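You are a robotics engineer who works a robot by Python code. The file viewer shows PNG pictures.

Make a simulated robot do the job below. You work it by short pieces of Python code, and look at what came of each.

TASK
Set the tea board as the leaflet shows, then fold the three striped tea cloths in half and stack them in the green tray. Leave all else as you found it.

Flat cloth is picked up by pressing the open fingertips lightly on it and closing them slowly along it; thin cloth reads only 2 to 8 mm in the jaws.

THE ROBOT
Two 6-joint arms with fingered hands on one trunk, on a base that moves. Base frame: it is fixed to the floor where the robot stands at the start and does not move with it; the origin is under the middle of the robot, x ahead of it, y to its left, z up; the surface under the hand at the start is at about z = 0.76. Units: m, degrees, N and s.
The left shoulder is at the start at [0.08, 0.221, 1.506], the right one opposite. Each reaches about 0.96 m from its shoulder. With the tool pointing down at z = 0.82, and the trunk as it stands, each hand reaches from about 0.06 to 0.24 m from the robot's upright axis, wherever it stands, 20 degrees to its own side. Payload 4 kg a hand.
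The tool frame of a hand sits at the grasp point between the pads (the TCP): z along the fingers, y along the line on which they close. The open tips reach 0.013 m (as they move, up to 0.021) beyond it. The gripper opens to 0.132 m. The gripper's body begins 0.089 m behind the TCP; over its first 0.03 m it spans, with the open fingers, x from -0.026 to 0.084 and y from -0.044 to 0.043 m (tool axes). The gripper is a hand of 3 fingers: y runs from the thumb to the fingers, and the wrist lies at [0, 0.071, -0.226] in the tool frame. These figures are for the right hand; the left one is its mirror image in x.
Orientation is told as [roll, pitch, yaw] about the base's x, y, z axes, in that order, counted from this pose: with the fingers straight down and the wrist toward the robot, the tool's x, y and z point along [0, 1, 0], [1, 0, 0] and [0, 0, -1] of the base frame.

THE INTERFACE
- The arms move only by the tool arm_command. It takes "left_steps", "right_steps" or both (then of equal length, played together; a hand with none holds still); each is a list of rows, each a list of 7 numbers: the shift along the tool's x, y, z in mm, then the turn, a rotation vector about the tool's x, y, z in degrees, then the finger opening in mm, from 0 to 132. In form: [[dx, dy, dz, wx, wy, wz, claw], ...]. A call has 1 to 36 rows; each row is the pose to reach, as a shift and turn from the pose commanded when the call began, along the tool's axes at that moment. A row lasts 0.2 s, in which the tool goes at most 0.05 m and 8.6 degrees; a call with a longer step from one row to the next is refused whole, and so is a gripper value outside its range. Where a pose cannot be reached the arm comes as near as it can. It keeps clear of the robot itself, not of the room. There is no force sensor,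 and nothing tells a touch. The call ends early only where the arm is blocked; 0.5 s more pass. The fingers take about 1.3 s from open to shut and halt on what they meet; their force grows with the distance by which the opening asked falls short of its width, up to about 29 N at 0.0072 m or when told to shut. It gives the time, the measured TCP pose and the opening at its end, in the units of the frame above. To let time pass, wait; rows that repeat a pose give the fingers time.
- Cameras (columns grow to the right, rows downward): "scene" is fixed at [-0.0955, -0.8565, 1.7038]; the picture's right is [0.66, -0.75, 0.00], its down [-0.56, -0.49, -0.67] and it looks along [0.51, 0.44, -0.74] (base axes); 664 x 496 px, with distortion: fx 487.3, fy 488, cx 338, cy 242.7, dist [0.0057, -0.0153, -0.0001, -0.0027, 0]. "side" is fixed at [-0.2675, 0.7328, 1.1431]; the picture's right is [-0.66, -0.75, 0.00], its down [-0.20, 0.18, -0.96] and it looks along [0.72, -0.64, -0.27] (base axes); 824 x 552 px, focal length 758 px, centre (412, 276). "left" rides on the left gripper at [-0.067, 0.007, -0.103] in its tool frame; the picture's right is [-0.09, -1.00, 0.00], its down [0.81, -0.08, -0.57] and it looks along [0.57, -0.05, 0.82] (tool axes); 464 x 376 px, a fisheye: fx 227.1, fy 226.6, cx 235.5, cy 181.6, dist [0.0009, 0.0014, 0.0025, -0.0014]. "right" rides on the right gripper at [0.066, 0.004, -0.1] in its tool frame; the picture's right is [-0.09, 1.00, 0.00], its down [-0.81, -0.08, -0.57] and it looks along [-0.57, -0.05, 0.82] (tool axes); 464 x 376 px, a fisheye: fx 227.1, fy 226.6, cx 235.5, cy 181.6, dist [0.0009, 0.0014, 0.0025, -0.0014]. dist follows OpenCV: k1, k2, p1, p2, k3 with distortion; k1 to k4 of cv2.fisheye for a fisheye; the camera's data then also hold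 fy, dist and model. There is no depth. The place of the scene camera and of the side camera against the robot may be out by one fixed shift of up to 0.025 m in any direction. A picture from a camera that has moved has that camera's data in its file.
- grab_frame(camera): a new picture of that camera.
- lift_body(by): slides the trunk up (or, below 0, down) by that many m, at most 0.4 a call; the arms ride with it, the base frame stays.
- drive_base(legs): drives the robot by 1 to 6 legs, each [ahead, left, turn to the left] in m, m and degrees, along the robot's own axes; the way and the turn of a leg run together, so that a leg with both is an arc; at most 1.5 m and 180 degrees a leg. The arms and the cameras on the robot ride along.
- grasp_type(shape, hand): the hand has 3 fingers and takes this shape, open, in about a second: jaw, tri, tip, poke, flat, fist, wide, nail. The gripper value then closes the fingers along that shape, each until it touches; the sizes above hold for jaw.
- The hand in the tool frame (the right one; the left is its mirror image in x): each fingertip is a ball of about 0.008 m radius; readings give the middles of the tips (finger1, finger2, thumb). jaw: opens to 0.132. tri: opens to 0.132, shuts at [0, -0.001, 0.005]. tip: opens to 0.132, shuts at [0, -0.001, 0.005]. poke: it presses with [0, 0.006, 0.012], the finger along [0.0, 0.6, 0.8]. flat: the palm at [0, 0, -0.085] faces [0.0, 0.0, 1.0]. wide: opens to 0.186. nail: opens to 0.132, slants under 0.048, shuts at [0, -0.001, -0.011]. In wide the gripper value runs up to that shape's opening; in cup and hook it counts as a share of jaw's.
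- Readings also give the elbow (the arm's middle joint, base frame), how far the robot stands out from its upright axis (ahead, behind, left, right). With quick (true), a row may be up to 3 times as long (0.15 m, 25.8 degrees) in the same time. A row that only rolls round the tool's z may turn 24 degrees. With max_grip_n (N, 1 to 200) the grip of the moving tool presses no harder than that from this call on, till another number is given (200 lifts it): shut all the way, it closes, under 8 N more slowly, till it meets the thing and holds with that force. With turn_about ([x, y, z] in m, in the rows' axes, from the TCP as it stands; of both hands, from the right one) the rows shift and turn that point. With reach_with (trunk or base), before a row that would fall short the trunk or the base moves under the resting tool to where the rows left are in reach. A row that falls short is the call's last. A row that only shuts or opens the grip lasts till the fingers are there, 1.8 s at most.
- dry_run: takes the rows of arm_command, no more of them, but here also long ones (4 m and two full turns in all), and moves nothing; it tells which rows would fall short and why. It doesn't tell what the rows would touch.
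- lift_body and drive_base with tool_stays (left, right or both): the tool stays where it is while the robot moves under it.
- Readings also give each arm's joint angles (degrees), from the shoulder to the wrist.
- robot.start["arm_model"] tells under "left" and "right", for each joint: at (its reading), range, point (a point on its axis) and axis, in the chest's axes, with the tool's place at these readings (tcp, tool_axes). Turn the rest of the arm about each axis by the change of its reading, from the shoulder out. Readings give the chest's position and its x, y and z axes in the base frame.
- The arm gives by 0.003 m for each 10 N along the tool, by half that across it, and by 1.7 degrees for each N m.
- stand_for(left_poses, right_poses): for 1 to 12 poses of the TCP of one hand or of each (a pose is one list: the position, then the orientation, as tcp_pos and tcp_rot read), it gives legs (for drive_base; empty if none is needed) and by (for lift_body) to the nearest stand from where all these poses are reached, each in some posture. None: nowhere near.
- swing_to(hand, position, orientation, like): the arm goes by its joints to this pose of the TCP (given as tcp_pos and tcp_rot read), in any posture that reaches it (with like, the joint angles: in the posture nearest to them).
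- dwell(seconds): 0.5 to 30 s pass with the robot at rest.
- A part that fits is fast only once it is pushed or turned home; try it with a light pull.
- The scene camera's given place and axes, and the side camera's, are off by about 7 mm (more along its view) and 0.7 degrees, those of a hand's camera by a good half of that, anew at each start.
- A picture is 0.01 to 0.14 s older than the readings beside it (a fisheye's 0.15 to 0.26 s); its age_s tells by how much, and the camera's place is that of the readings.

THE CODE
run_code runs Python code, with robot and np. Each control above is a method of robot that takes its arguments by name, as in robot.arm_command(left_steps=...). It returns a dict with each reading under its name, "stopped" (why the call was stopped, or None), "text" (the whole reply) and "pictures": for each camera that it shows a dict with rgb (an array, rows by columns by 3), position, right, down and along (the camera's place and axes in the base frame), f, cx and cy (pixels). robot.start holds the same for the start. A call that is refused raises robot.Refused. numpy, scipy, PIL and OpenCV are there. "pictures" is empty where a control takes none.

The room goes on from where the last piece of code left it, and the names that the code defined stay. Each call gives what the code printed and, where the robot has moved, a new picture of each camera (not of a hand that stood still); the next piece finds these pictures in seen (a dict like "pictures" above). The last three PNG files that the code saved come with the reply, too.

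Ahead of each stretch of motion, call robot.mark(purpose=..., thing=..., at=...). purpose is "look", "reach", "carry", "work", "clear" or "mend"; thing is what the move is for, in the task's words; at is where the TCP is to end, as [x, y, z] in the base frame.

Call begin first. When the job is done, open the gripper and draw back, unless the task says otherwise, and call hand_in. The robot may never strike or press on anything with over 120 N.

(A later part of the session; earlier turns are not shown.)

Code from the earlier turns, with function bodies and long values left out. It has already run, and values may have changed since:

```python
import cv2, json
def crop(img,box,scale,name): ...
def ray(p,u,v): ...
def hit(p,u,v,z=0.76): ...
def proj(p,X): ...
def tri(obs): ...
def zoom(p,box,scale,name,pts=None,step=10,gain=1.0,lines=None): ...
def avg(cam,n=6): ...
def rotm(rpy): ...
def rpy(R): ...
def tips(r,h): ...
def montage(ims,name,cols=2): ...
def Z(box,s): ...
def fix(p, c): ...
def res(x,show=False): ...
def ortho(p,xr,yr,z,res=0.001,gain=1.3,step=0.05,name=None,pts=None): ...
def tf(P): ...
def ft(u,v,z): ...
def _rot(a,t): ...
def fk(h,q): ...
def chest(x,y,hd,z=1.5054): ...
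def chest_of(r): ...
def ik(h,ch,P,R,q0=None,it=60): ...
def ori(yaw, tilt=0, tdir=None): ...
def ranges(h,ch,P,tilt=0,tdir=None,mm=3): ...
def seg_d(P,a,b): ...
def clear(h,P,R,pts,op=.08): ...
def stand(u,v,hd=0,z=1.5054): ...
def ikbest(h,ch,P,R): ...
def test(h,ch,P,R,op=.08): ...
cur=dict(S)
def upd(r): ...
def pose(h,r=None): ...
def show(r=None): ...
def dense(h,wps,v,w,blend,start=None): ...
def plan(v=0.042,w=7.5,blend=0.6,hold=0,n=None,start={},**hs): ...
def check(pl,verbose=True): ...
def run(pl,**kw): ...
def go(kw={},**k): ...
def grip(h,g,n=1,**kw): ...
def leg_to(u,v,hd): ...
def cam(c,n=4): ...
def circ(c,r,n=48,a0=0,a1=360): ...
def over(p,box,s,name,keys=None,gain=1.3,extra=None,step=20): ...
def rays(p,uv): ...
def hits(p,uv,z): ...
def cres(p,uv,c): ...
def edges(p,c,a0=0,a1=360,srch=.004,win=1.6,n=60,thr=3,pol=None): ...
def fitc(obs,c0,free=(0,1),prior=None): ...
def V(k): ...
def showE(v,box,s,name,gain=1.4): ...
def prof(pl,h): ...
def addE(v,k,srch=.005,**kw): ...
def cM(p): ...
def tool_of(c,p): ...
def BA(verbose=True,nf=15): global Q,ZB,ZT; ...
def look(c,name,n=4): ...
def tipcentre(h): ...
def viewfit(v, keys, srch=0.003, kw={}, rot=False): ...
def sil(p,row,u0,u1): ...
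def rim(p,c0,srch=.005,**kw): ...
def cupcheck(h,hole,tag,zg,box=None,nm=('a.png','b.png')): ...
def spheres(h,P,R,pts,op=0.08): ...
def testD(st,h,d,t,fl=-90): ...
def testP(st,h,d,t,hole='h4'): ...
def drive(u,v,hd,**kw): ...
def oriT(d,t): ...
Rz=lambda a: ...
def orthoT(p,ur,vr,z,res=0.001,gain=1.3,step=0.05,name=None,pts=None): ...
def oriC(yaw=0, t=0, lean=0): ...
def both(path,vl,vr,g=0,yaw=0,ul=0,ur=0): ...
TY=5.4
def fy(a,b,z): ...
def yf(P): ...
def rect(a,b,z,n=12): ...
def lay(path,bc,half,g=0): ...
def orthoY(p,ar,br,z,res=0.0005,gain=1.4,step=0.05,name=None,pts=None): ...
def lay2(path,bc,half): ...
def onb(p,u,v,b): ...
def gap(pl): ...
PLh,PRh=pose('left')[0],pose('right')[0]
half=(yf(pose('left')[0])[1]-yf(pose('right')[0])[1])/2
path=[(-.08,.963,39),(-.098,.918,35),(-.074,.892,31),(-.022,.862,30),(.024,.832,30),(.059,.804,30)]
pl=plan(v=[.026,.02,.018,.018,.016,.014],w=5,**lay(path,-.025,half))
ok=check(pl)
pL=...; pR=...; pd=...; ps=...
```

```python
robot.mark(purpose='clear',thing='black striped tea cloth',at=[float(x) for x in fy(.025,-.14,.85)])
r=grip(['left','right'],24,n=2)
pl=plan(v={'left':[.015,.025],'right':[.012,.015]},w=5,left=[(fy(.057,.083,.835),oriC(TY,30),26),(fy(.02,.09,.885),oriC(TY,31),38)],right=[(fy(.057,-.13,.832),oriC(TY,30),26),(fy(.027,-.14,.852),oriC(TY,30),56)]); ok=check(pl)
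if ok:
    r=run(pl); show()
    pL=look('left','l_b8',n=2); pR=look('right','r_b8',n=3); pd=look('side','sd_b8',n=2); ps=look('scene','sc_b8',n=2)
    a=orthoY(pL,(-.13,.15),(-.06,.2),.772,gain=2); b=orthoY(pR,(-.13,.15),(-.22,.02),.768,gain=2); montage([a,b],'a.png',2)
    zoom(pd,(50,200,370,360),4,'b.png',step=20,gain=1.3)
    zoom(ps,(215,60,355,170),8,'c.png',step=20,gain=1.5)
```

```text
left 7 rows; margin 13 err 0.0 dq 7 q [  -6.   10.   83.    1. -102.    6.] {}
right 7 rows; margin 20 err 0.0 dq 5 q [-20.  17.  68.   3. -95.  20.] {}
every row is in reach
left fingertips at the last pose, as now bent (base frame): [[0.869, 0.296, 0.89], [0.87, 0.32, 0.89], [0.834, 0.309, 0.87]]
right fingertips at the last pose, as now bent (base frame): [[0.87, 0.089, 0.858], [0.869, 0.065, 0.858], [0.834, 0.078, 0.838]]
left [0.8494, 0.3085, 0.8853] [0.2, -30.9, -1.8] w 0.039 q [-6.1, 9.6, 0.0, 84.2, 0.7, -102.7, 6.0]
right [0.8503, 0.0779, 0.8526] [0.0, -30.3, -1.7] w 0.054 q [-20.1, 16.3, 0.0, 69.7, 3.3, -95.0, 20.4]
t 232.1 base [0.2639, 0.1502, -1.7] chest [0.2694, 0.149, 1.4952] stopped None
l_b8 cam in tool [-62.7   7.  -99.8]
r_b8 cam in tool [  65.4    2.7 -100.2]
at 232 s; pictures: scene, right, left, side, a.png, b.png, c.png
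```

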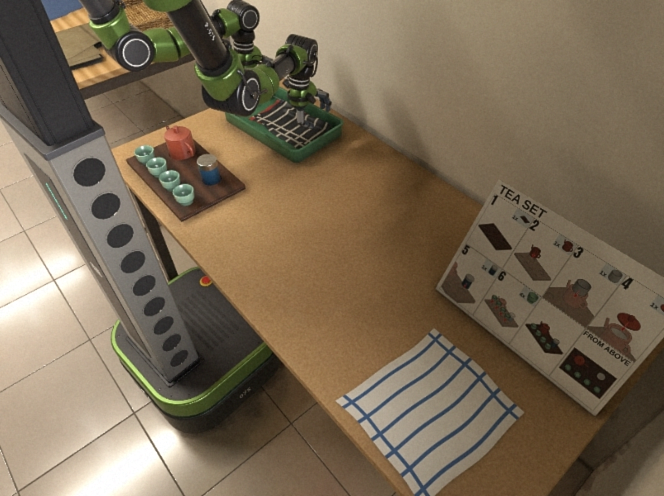

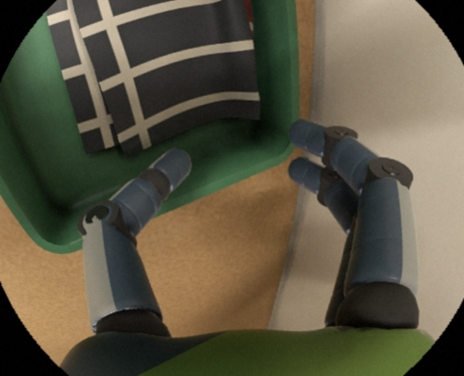

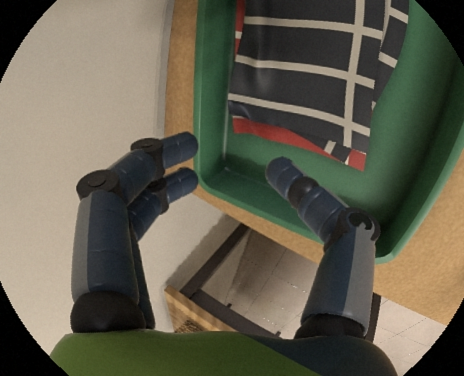

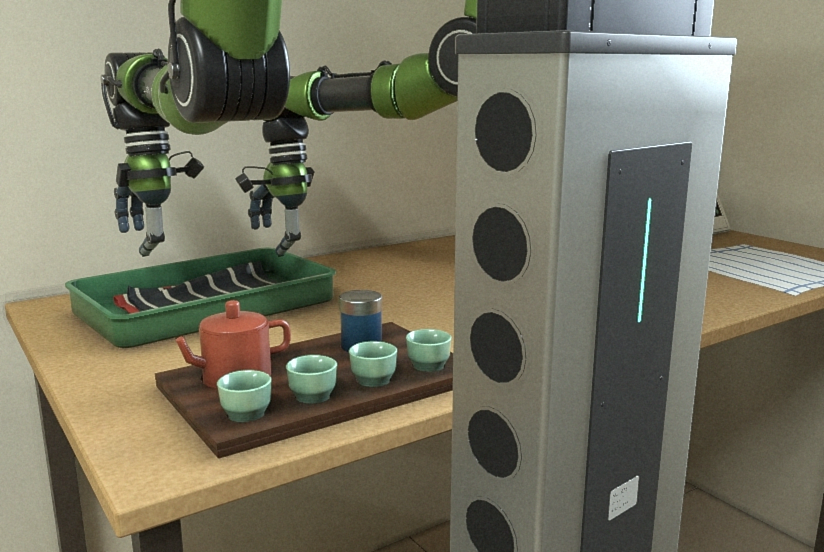

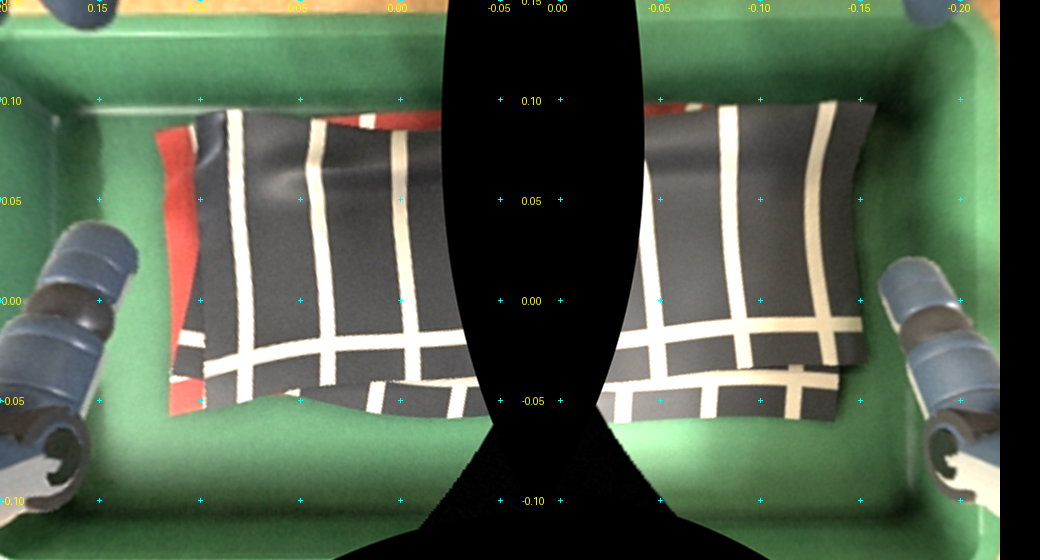

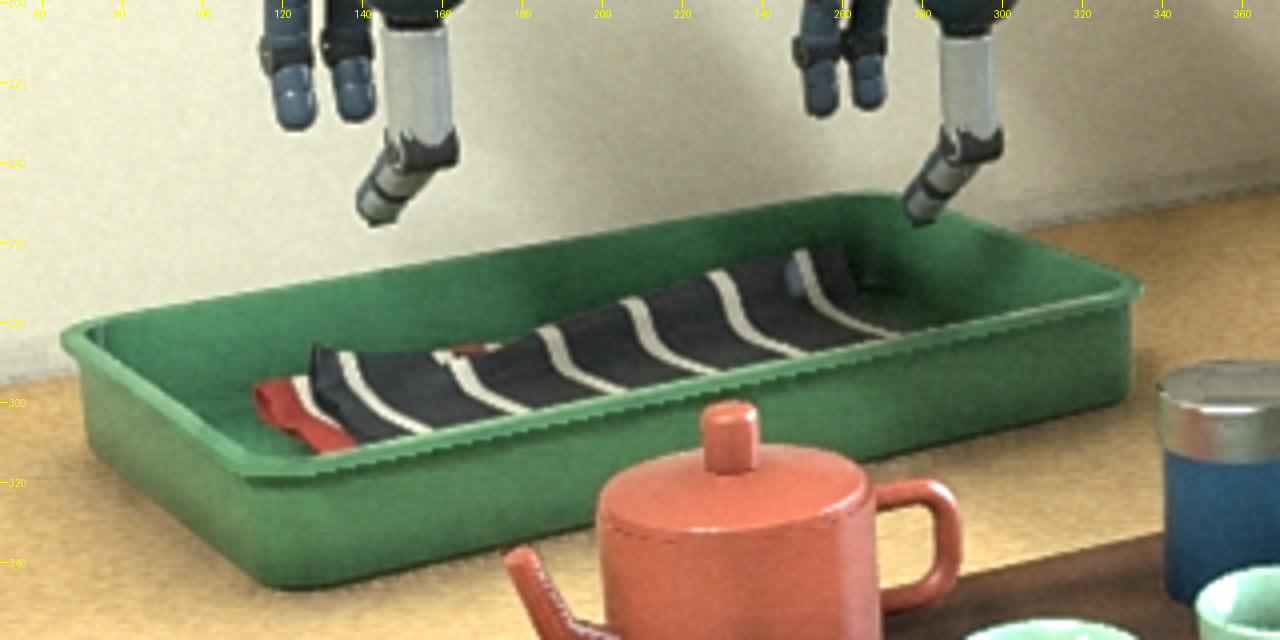

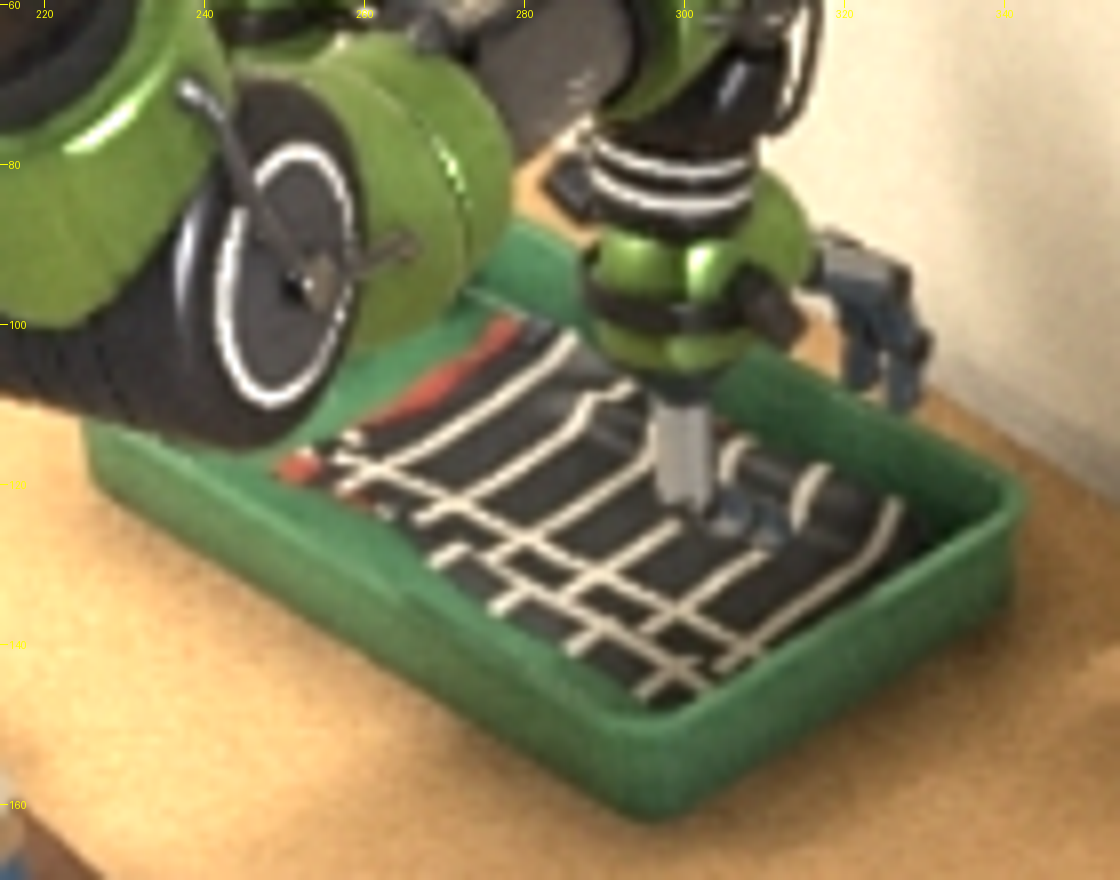

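```python
pR=look('right','r_b8',n=6); ps=look('scene','sc_b8',n=12)
zoom(pR,(50,30,190,170),7,'a.png',step=10,gain=1.8); zoom(ps,(278,124,318,152),26,'b.png',step=5,gain=1.6)
print(yf(pR['position']),yf(ps['position']))
```

```text
r_b8 cam in tool [  65.4    2.7 -100.2]
[-0.0237 -0.0805  0.944 ] [-0.8907 -1.1003  1.7141]
at 232 s; pictures: a.png, b.png
```

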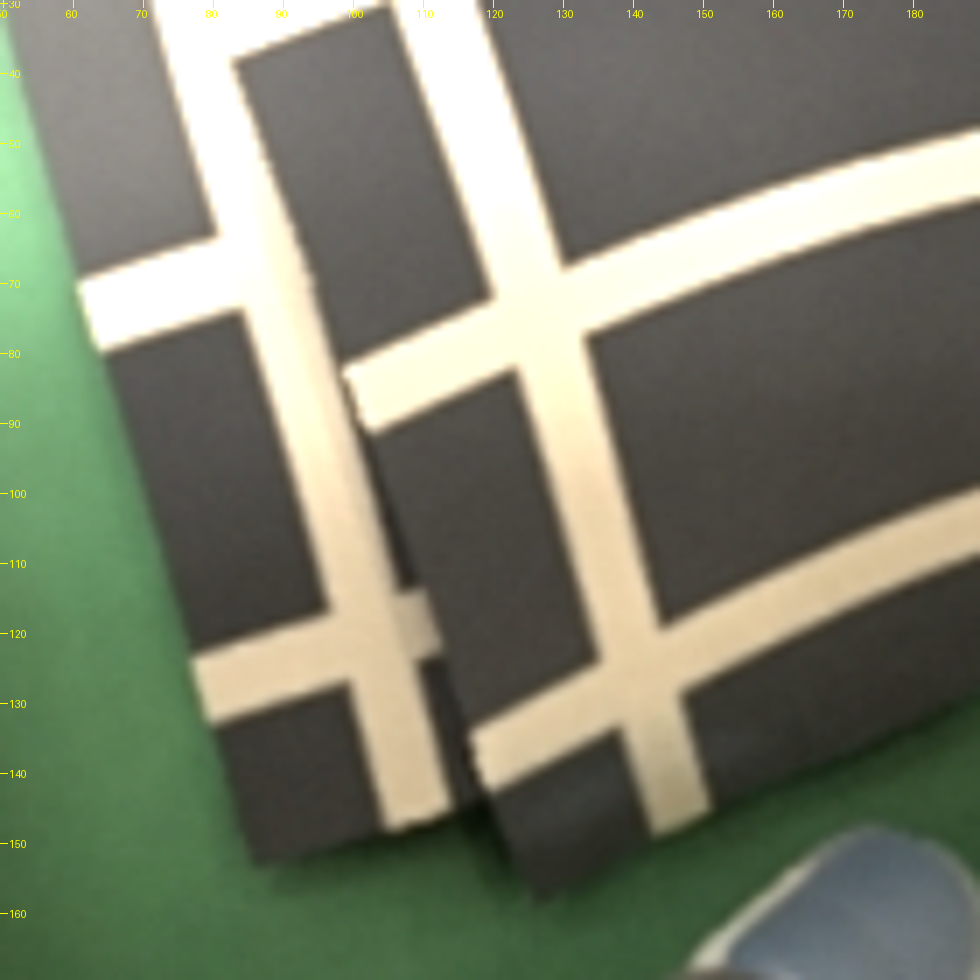

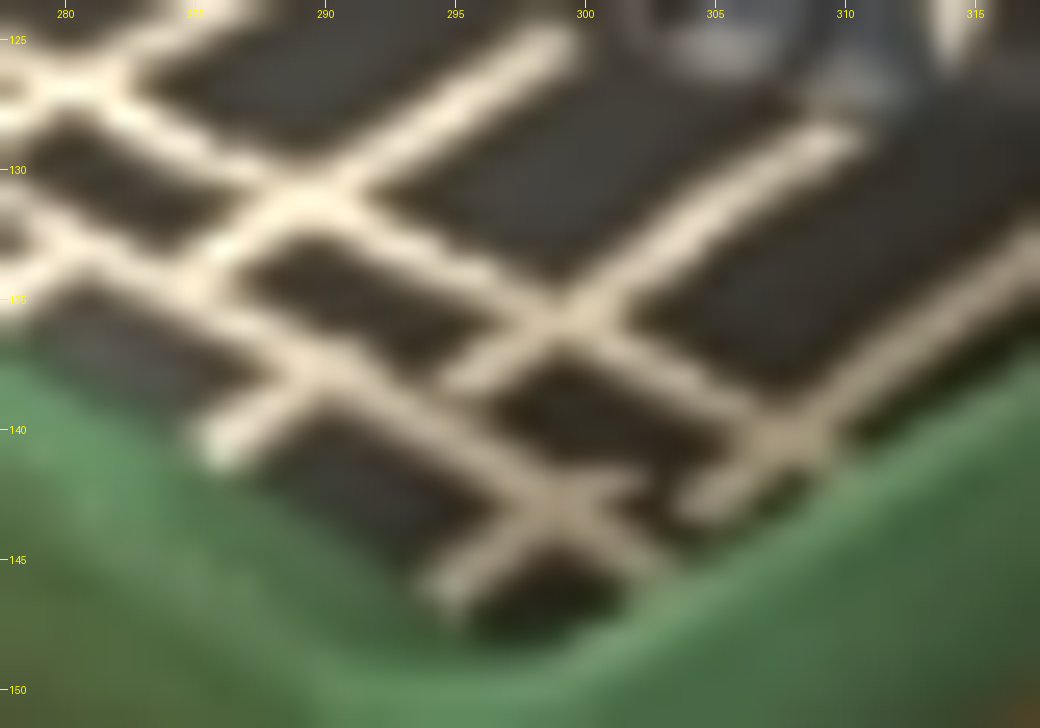

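```python
for nm,ob in [('top r',[(pR,141,126),(ps,307.8,140.3)]),('top 2',[(pR,126.5,74.5),(ps,299,135.8)]),('bot r',[(pR,103,120),(ps,299,143)]),('bot 2',[(pR,87.5,66),(ps,289.8,137.8)])]:
    X,e=tri(ob); print(nm,yf(X),e)
for nm,(u,v),z in [('top corner',(125.5,158.5),.767),('top edge',(146.5,147),.77),('bot corner',(85.5,153),.764),('bot edge',(108.5,146.5),.768)]: print(nm,yf(hit(pR,u,v,z)))
P,R=pose('right'); print((tips(cur,'right')-P)@R)
```

```text
top r [-0.0112 -0.1309  0.7737] [array([1.5, 0.5]), array([-0.4,  0.1])]
top 2 [-0.0119 -0.0903  0.772 ] [array([1.7, 0.7]), array([-0.4,  0.1])]
bot r [-0.0376 -0.1172  0.7706] [array([1.5, 0.5]), array([-0.4,  0.1])]
bot 2 [-0.0381 -0.0751  0.7706] [array([0.9, 0.4]), array([-0.2, -0. ])]
top corner [-0.0319 -0.1538  0.767 ]
top edge [-0.0125 -0.1495  0.77  ]
bot corner [-0.0617 -0.1376  0.764 ]
bot edge [-0.0415 -0.1385  0.768 ]
[[ 1.22e-02  3.50e-02  4.60e-03]
 [-1.17e-02  3.60e-02  4.80e-03]
 [ 1.00e-04 -3.65e-02  4.70e-03]]
at 232 s; pictures: none, as the robot has not moved
```

```python
Rk=oriC(TY,30); thv=np.array([0,-.0525,.0045])
def byth(a,b,z): return fy(a,b,z)-Rk@thv
pl=plan(v=[.016,.007],w=5,blend=.4,right=[(byth(-.017,-.129,.80),Rk,86),(byth(-.017,-.129,.782),Rk,86)]); ok=check(pl); print(gap(pl))
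if ok:
    robot.mark(purpose='mend',thing='black striped tea cloth (even the corners)',at=[float(x) for x in byth(-.045,-.118,.782)])
    r=run(pl); P,R=pose('right'); T=tips(cur,'right'); print([yf(t) for t in T],(T-P)@R,yf(P),yf(byth(-.017,-.129,.782)))
    dz=min(0,.7828-T[2][2]) if abs(P[2]-byth(-.017,-.129,.782)[2])<.0006 else 0; print(dz)
    d=fy(-.014,.006,dz)-fy(0,0,0)
    r=go(v=.005,right=[(P+d,R,86)]); print([yf(t) for t in tips(cur,'right')])
    pL=look('left','l_b9',n=2); pR=look('right','r_b9',n=2); ps=look('scene','sc_b9',n=3)
    a=orthoY(pL,(-.13,.15),(-.06,.2),.772,gain=2); b=orthoY(pR,(-.13,.15),(-.22,.02),.771,gain=2); montage([a,b],'a.png',2)
    zoom(ps,(215,60,355,170),8,'c.png',step=20,gain=1.5)
```

```text
right 7 rows; margin 21 err 0.0 dq 3 q [-21.  20.  58.   4. -87.  21.] {}
every row is in reach
right fingertips at the last pose, as now bent (base frame): [[0.882, 0.1, 0.825], [0.882, 0.076, 0.825], [0.82, 0.09, 0.789]]
(0.046, 1, 'cam', 'cam')
[array([ 0.0724, -0.1171,  0.8318]), array([ 0.0731, -0.1409,  0.8324]), array([-0.0164, -0.1298,  0.7822])] [[ 1.20000000e-02  5.07000000e-02  5.70000000e-03]
 [-1.17000000e-02  5.14000000e-02  5.40000000e-03]
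 [ 5.87482937e-19 -5.11000000e-02  5.10000000e-03]] [ 0.0256 -0.1295  0.8118] [ 0.0262 -0.129   0.8121]
0
right 6 rows; margin 27 err 0.0 dq 1 q [-22.  18.  60.   4. -88.  22.] {}
every row is in reach
right fingertips at the last pose, as now bent (base frame): [[0.882, 0.106, 0.832], [0.882, 0.082, 0.832], [0.792, 0.096, 0.782]]
[array([ 0.0581, -0.1112,  0.8316]), array([ 0.0587, -0.1348,  0.8322]), array([-0.0308, -0.1238,  0.782 ])]
l_b9 cam in tool [-62.6   7.1 -99.7]
r_b9 cam in tool [  65.5    2.9 -100.1]
at 235 s; pictures: scene, right, side, a.png, c.png
```

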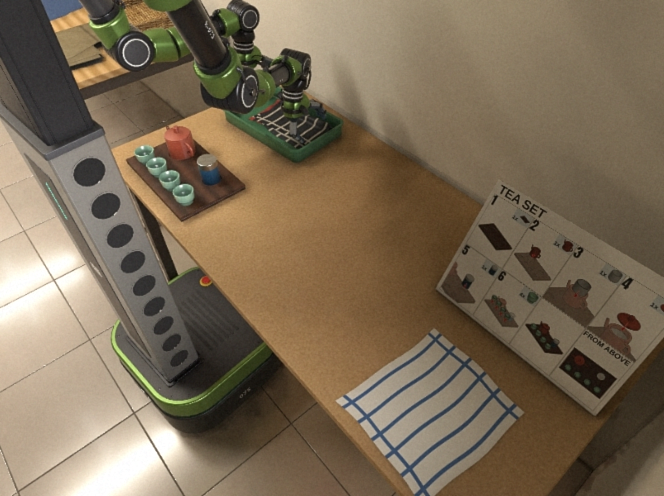

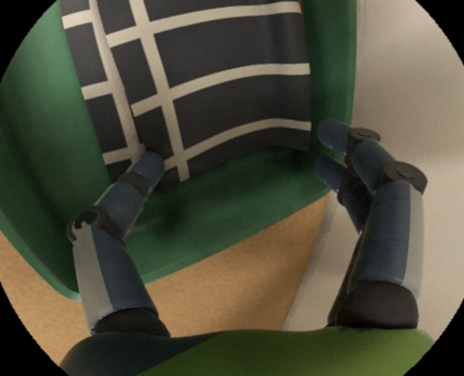

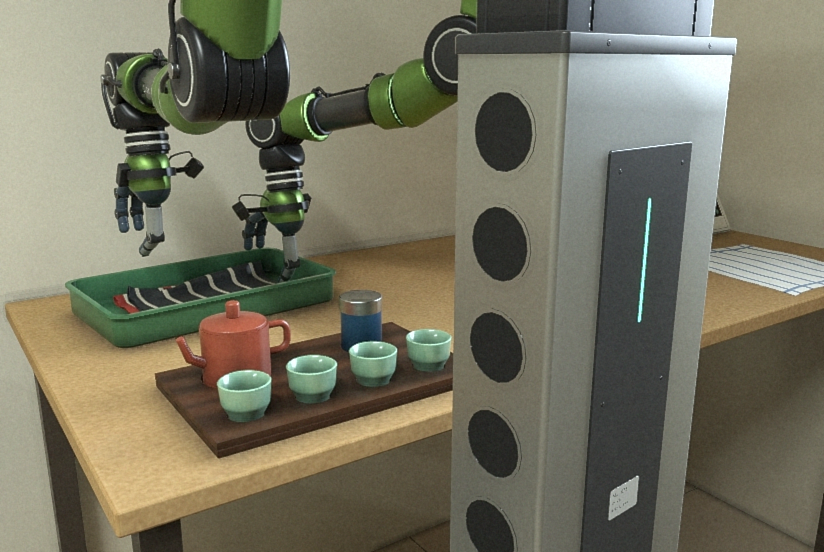

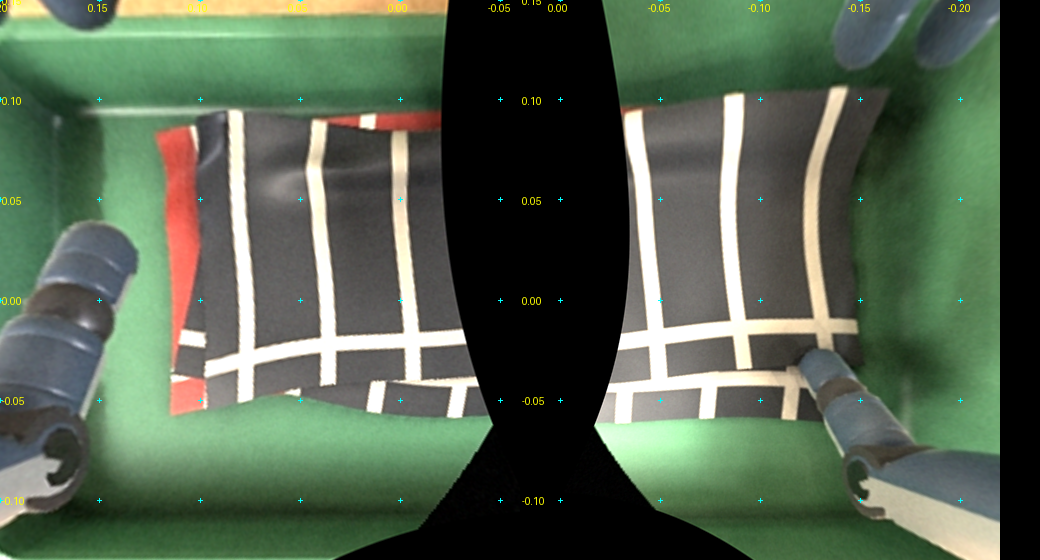

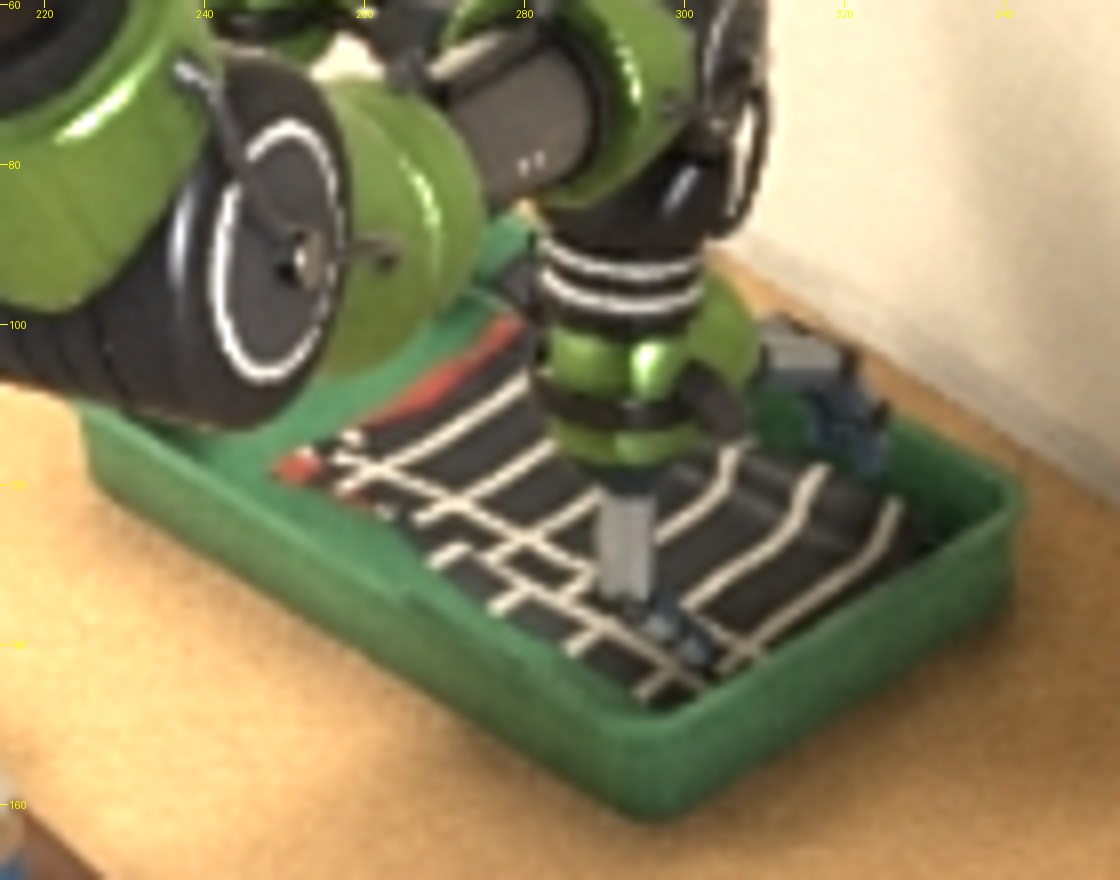

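```python
p7,p8,p9=V('r_b7'),V('r_b8'),V('r_b9')
def sweep(views,a,b,hw=.014,zs=np.arange(.760,.782,.0005)):
    out=[]
    g=np.linspace(-hw,hw,41); A,B=np.meshgrid(a+g,b+g)
    for z in zs:
        O=fy(0,0,z); Pw=O+A.ravel()[:,None]*(fy(1,0,z)-O)+B.ravel()[:,None]*(fy(0,1,z)-O); I=[]
        for p in views:
            uv=proj(p,Pw).astype(np.float32).reshape(41,41,2); im=cv2.remap(p['rgb'].astype(np.float32).mean(2),uv[...,0],uv[...,1],cv2.INTER_LINEAR); I.append((im-im.mean())/im.std())
        out.append(np.mean([(I[i]*I[j]).mean() for i in range(len(I)) for j in range(i)]))
    k=int(np.argmax(out)); return round(zs[k],4),round(out[k],3)
for nm,a,b in [('top r',-.008,-.131),('top 2',-.012,-.09),('bot 2',-.046,-.074),('top mid',.02,-.088)]:
    print(nm,sweep([p7,p8],a,b),sweep([p8,p9],a,b),sweep([p7,p9],a,b))
print([yf(p['position']) for p in (p7,p8,p9)])
zoom(p9,(90,100,220,220),8,'a.png',step=10,gain=2.4,pts=proj(p9,np.array([tips(cur,'right')[2],tips(cur,'right')[2]-[0,0,.008]])))
```

```text
top r (np.float64(0.7715), np.float32(0.967)) (np.float64(0.77), np.float32(0.974)) (np.float64(0.769), np.float32(0.953))
top 2 (np.float64(0.77), np.float32(0.991)) (np.float64(0.7675), np.float32(0.994)) (np.float64(0.7685), np.float32(0.98))
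bot 2 (np.float64(0.768), np.float32(0.919)) (np.float64(0.7635), np.float32(0.99)) (np.float64(0.767), np.float32(0.925))
top mid (np.float64(0.772), np.float32(0.986)) (np.float64(0.768), np.float32(0.999)) (np.float64(0.7625), np.float32(0.983))
[array([ 0.009 , -0.0693,  0.8955]), array([-0.0237, -0.0805,  0.944 ]), array([-0.0388, -0.064 ,  0.9036])]
at 235 s; pictures: a.png
```

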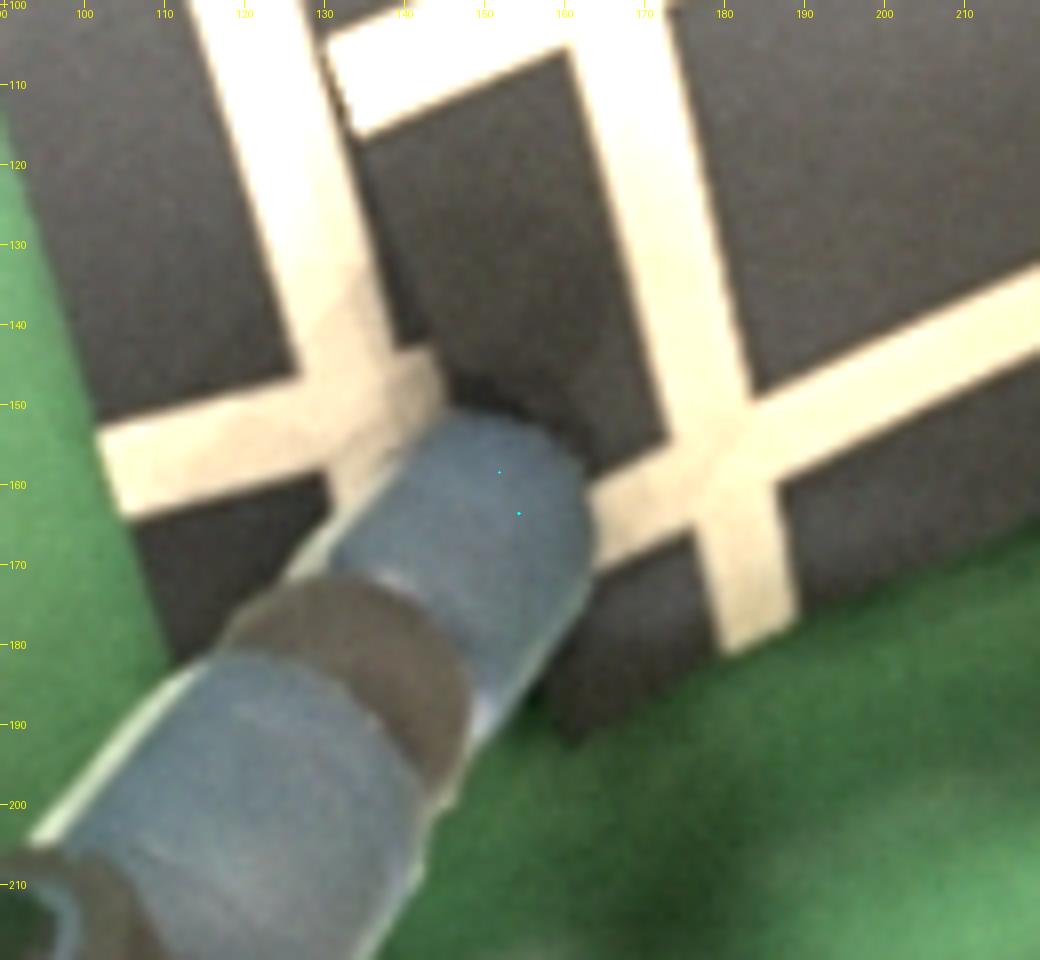

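```python
P,R=pose('right'); T=yf(tips(cur,'right')[2]); D=lambda a,b,z: fy(a,b,z)-fy(0,0,0)
Pt=P+D(-.019-T[0],-.128-T[1],.7777-T[2])
r=go(v=[.006,.003],blend=.25,right=[(P+D(-.019-T[0],-.128-T[1],0),R,86),(Pt,R,86)])
held=pose('right')[0][2]-Pt[2]; print('held',held,yf(tips(cur,'right')[2]),cur['right_tcp_rot'],cur['right_gripper_width'])
P,R=pose('right'); dz=-.0015 if held<.0007 else 0
r=go(v=[.002,.005],blend=.2,right=[(P+D(-.0005,0,dz),R,86),(P+D(-.014,.006,dz),R,86)]); print([yf(t) for t in tips(cur,'right')],cur['right_tcp_rot'],cur['right_gripper_width'])
pL=look('left','l_b10',n=2); pR=look('right','r_b10',n=2); ps=look('scene','sc_b10',n=3)
a=orthoY(pL,(-.13,.15),(-.06,.2),.772,gain=2); b=orthoY(pR,(-.13,.15),(-.22,.02),.770,gain=2); montage([a,b],'a.png',2)
zoom(ps,(215,60,355,170),8,'c.png',step=20,gain=1.5)
```

```text
right 6 rows; margin 27 err 0.0 dq 2 q [-22.  20.  56.   4. -86.  21.] {}
every row is in reach
right fingertips at the last pose, as now bent (base frame): [[0.894, 0.102, 0.827], [0.894, 0.078, 0.827], [0.804, 0.092, 0.777]]
held 0.0008000000000001339 [-0.0207 -0.1273  0.7785] [0.0, -29.3, -1.3] 0.0849
right 6 rows; margin 28 err 0.0 dq 1 q [-23.  18.  59.   4. -87.  22.] {}
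every row is in reach
right fingertips at the last pose, as now bent (base frame): [[0.88, 0.108, 0.827], [0.88, 0.084, 0.827], [0.789, 0.098, 0.778]]
[array([ 0.0557, -0.1091,  0.8279]), array([ 0.0562, -0.1329,  0.8286]), array([-0.0333, -0.1214,  0.7795])] [-0.1, -29.3, -1.2] 0.0873
l_b10 cam in tool [-62.6   7.1 -99.7]
r_b10 cam in tool [  65.3    2.8 -100.3]
at 239 s; pictures: scene, right, side, a.png, c.png
```

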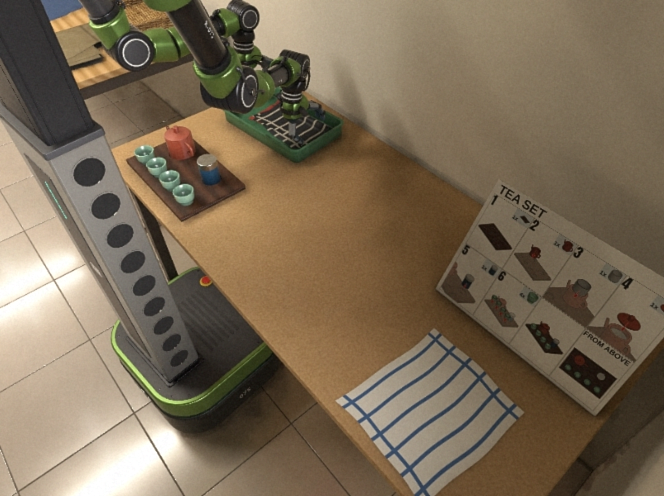

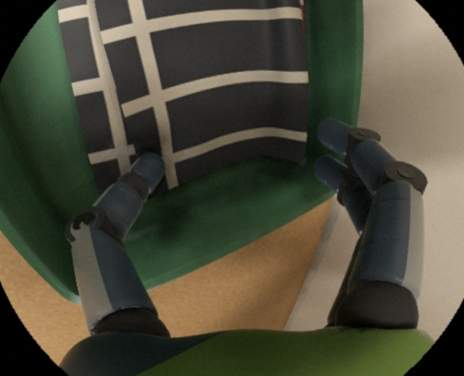

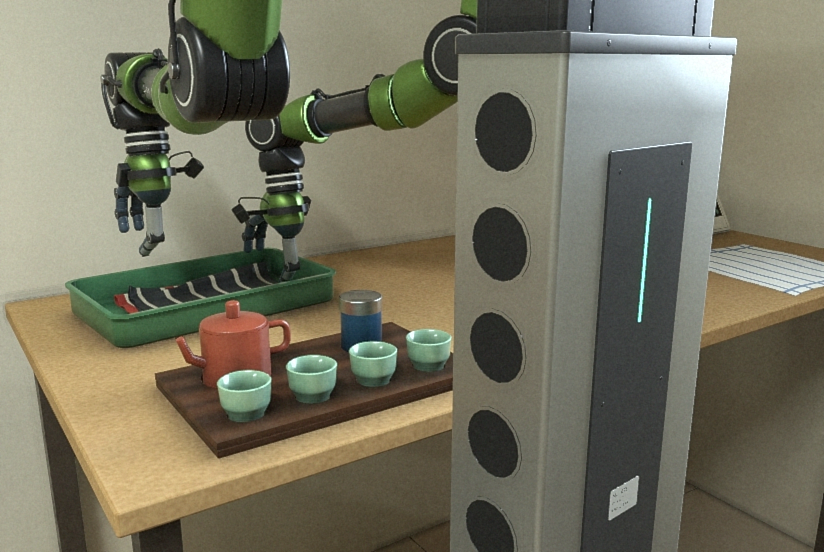

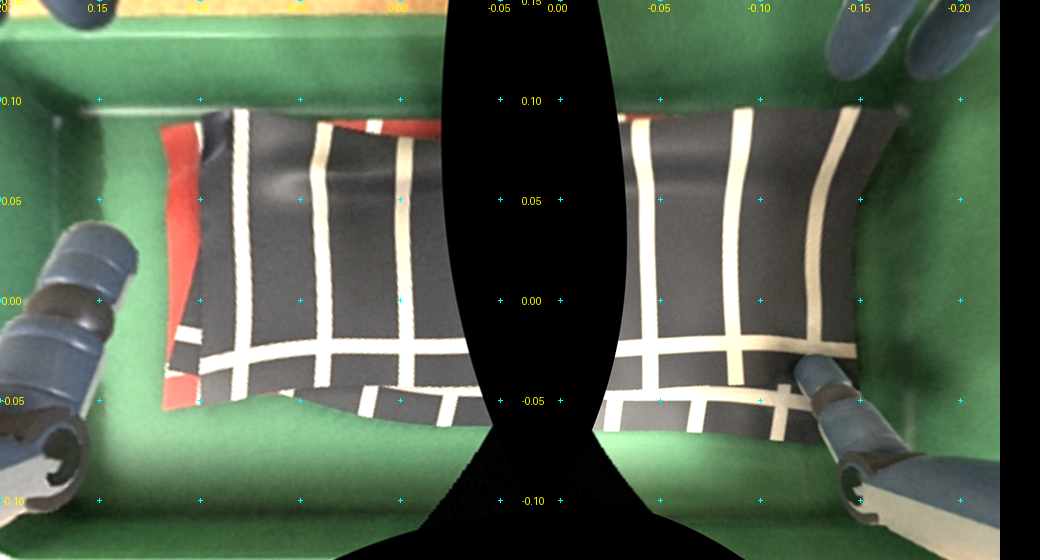

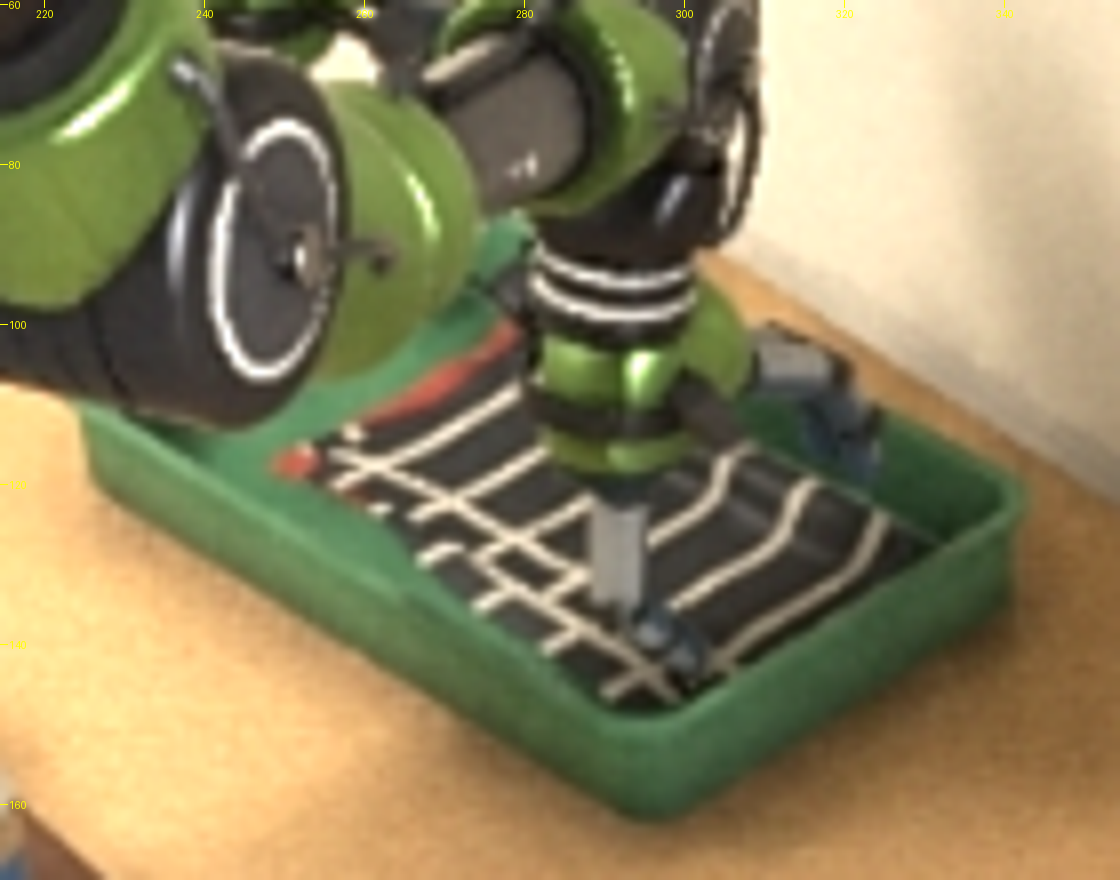

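```python
P,R=pose('right'); T=yf(tips(cur,'right')[2])
Rk=oriC(TY+4,23); thv=np.array([0,-.0515,.005])
pl=plan(v=[.005,.01],w=3,blend=.3,right=[(P+D(0,0,.009),R,86),(byth(-.034,-.147,.79),Rk,86)])
if check(pl):
    r=run(pl); print([yf(t) for t in tips(cur,'right')],cur['right_tcp_rot'],cur['right_gripper_width'])
    pR=look('right','r_b11',n=5); ps=look('scene','sc_b11',n=3); pd=look('side','sd_b11',n=3)
    orthoY(pR,(-.12,.02),(-.20,-.06),.766,res=.0002,step=.01,gain=2.4,name='a.png')
    th=tips(cur,'right')[2]; zoom(pR,(80,100,210,230),7,'b.png',step=10,gain=2.6,pts=proj(pR,np.array([th,[th[0],th[1],.77],[th[0],th[1],.763]])))
    zoom(pd,(200,220,350,310),7,'c.png',step=10,gain=1.5)
```

```text
right 7 rows; margin 21 err 0.0 dq 3 q [-19.  21.  57.   4. -94.  15.] {}
every row is in reach
right fingertips at the last pose, as now bent (base frame): [[0.883, 0.089, 0.829], [0.884, 0.065, 0.829], [0.79, 0.073, 0.789]]
[array([ 0.0596, -0.1284,  0.8288]), array([ 0.0618, -0.1519,  0.8294]), array([-0.0343, -0.1472,  0.7903])] [0.0, -23.1, 2.5] 0.0864
r_b11 cam in tool [  65.4    2.8 -100. ]
at 241 s; pictures: scene, right, side, a.png, b.png, c.png
```

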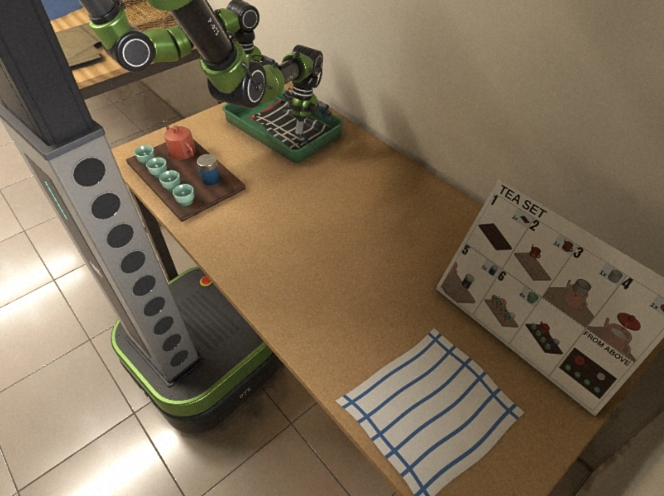

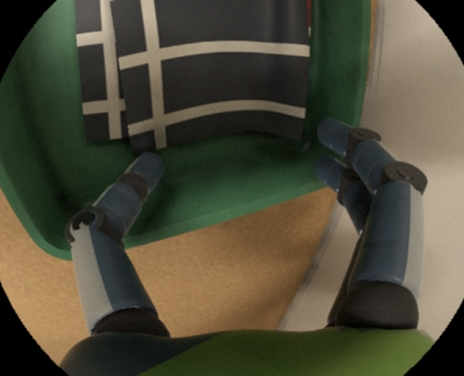

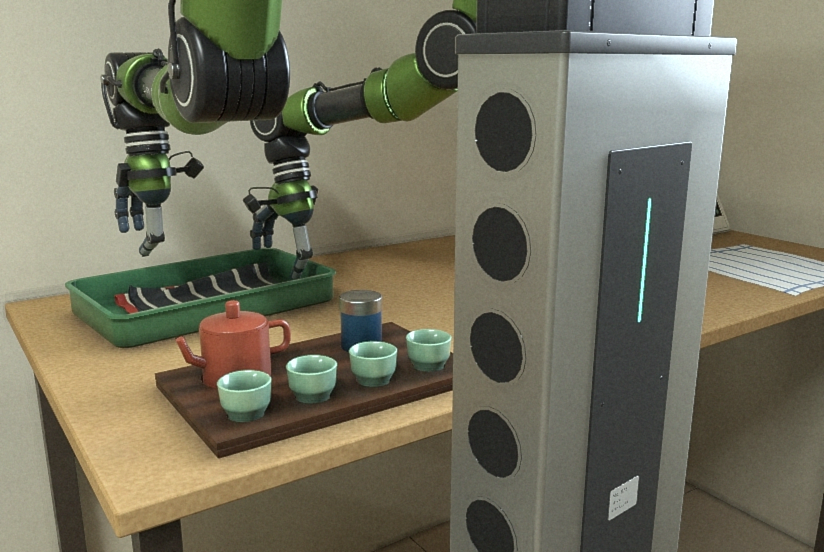

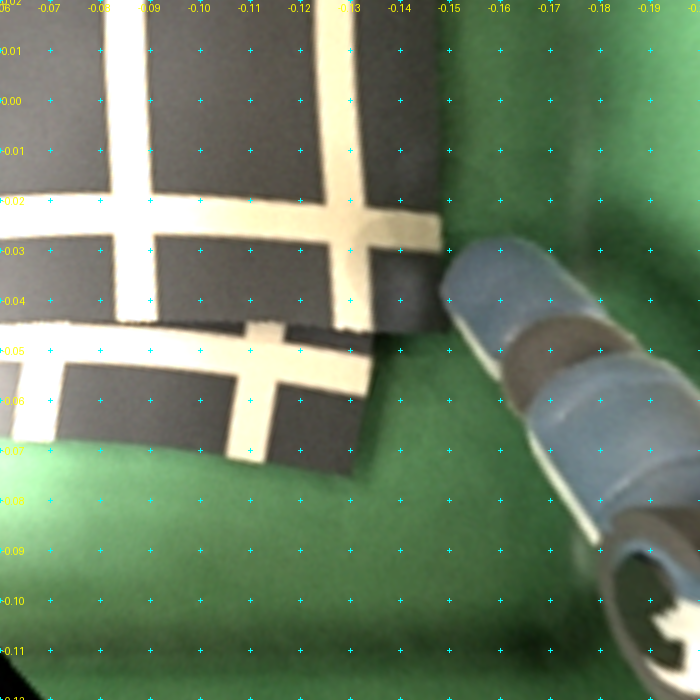

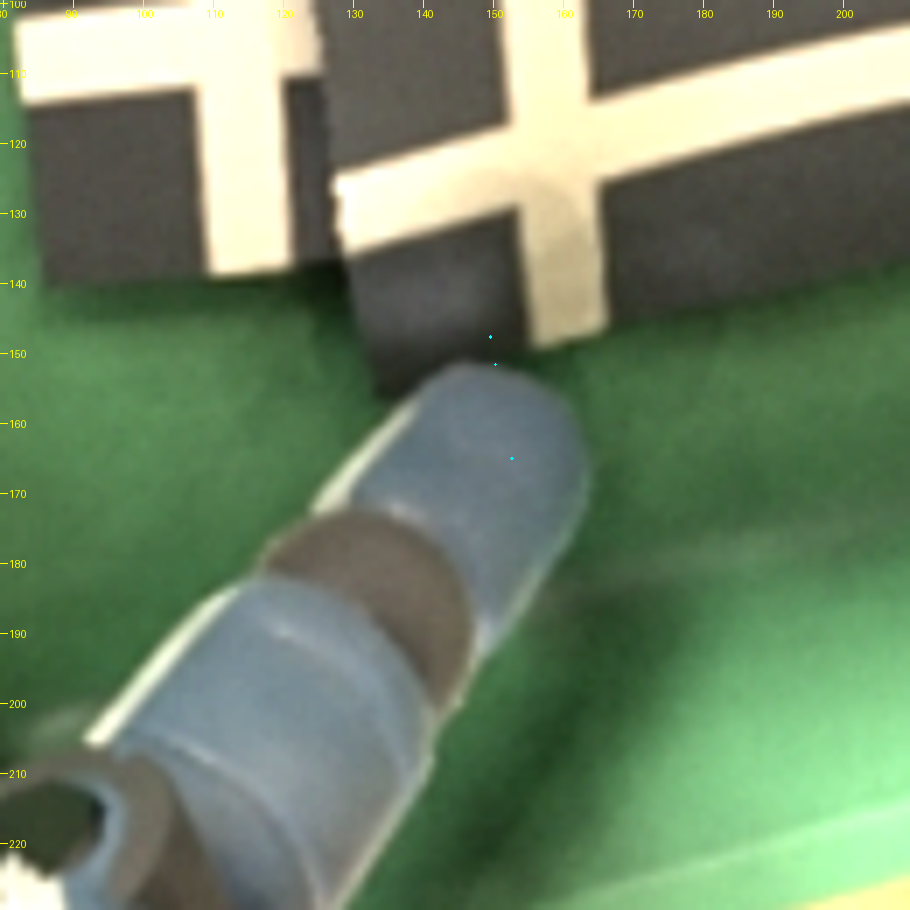

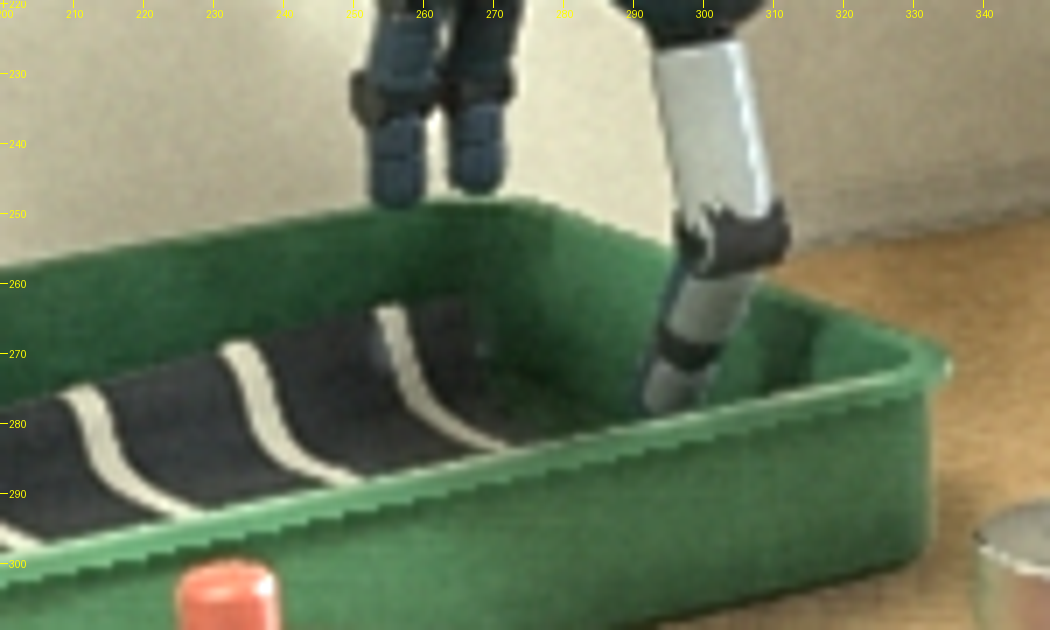

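```python
P,R=pose('right'); T=yf(tips(cur,'right')[2])
Pt=P+D(-.0425-T[0],-.1495-T[1],.7705-T[2])
r=go(v=[.006,.004],blend=.25,right=[(P+D(-.0425-T[0],-.1495-T[1],.781-T[2]),R,86),(Pt,R,86)])
held=pose('right')[0][2]-Pt[2]; print('held',held,[yf(t) for t in tips(cur,'right')],cur['right_tcp_rot'],cur['right_gripper_width'])
pR=look('right','r_b12',n=2); a=orthoY(pR,(-.12,.10),(-.20,-.03),.768,res=.0003,step=.02,gain=2.4)
P,R=pose('right'); dz=-.001 if held<.0007 else 0
r=go(v=[.002,.004],blend=.2,right=[(P+D(-.0005,0,dz),R,86),(P+D(-.012,.003,dz),R,86)]); print([yf(t) for t in tips(cur,'right')],cur['right_tcp_rot'],cur['right_gripper_width'])
pL=look('left','l_b13',n=2); pR=look('right','r_b13',n=2); ps=look('scene','sc_b13',n=3)
b=orthoY(pR,(-.12,.10),(-.20,-.03),.768,res=.0003,step=.02,gain=2.4); montage([a,b],'a.png',2)
orthoY(pL,(-.13,.15),(-.06,.2),.772,gain=2,name='b.png')
zoom(ps,(215,60,355,170),8,'c.png',step=20,gain=1.5)
```

```text
right 7 rows; margin 21 err 0.0 dq 2 q [-19.  20.  54.   4. -91.  15.] {}
every row is in reach
right fingertips at the last pose, as now bent (base frame): [[0.875, 0.087, 0.809], [0.876, 0.063, 0.809], [0.78, 0.071, 0.77]]
held 0.0046000000000000485 [array([ 0.0514, -0.1303,  0.813 ]), array([ 0.0536, -0.1539,  0.8135]), array([-0.0418, -0.1494,  0.7763])] [0.0, -22.3, 2.5] 0.0858
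r_b12 cam in tool [  65.3    2.7 -100.1]
right 6 rows; margin 22 err 0.0 dq 2 q [-20.  19.  57.   5. -93.  15.] {}
every row is in reach
right fingertips at the last pose, as now bent (base frame): [[0.863, 0.09, 0.809], [0.864, 0.066, 0.809], [0.769, 0.074, 0.77]]
[array([ 0.0423, -0.1271,  0.8136]), array([ 0.0445, -0.1507,  0.8141]), array([-0.0507, -0.1462,  0.7763])] [0.1, -22.7, 2.5] 0.0855
l_b13 cam in tool [-62.6   7.  -99.8]
r_b13 cam in tool [  65.5    2.8 -100.1]
at 245 s; pictures: scene, right, side, a.png, b.png, c.png
```

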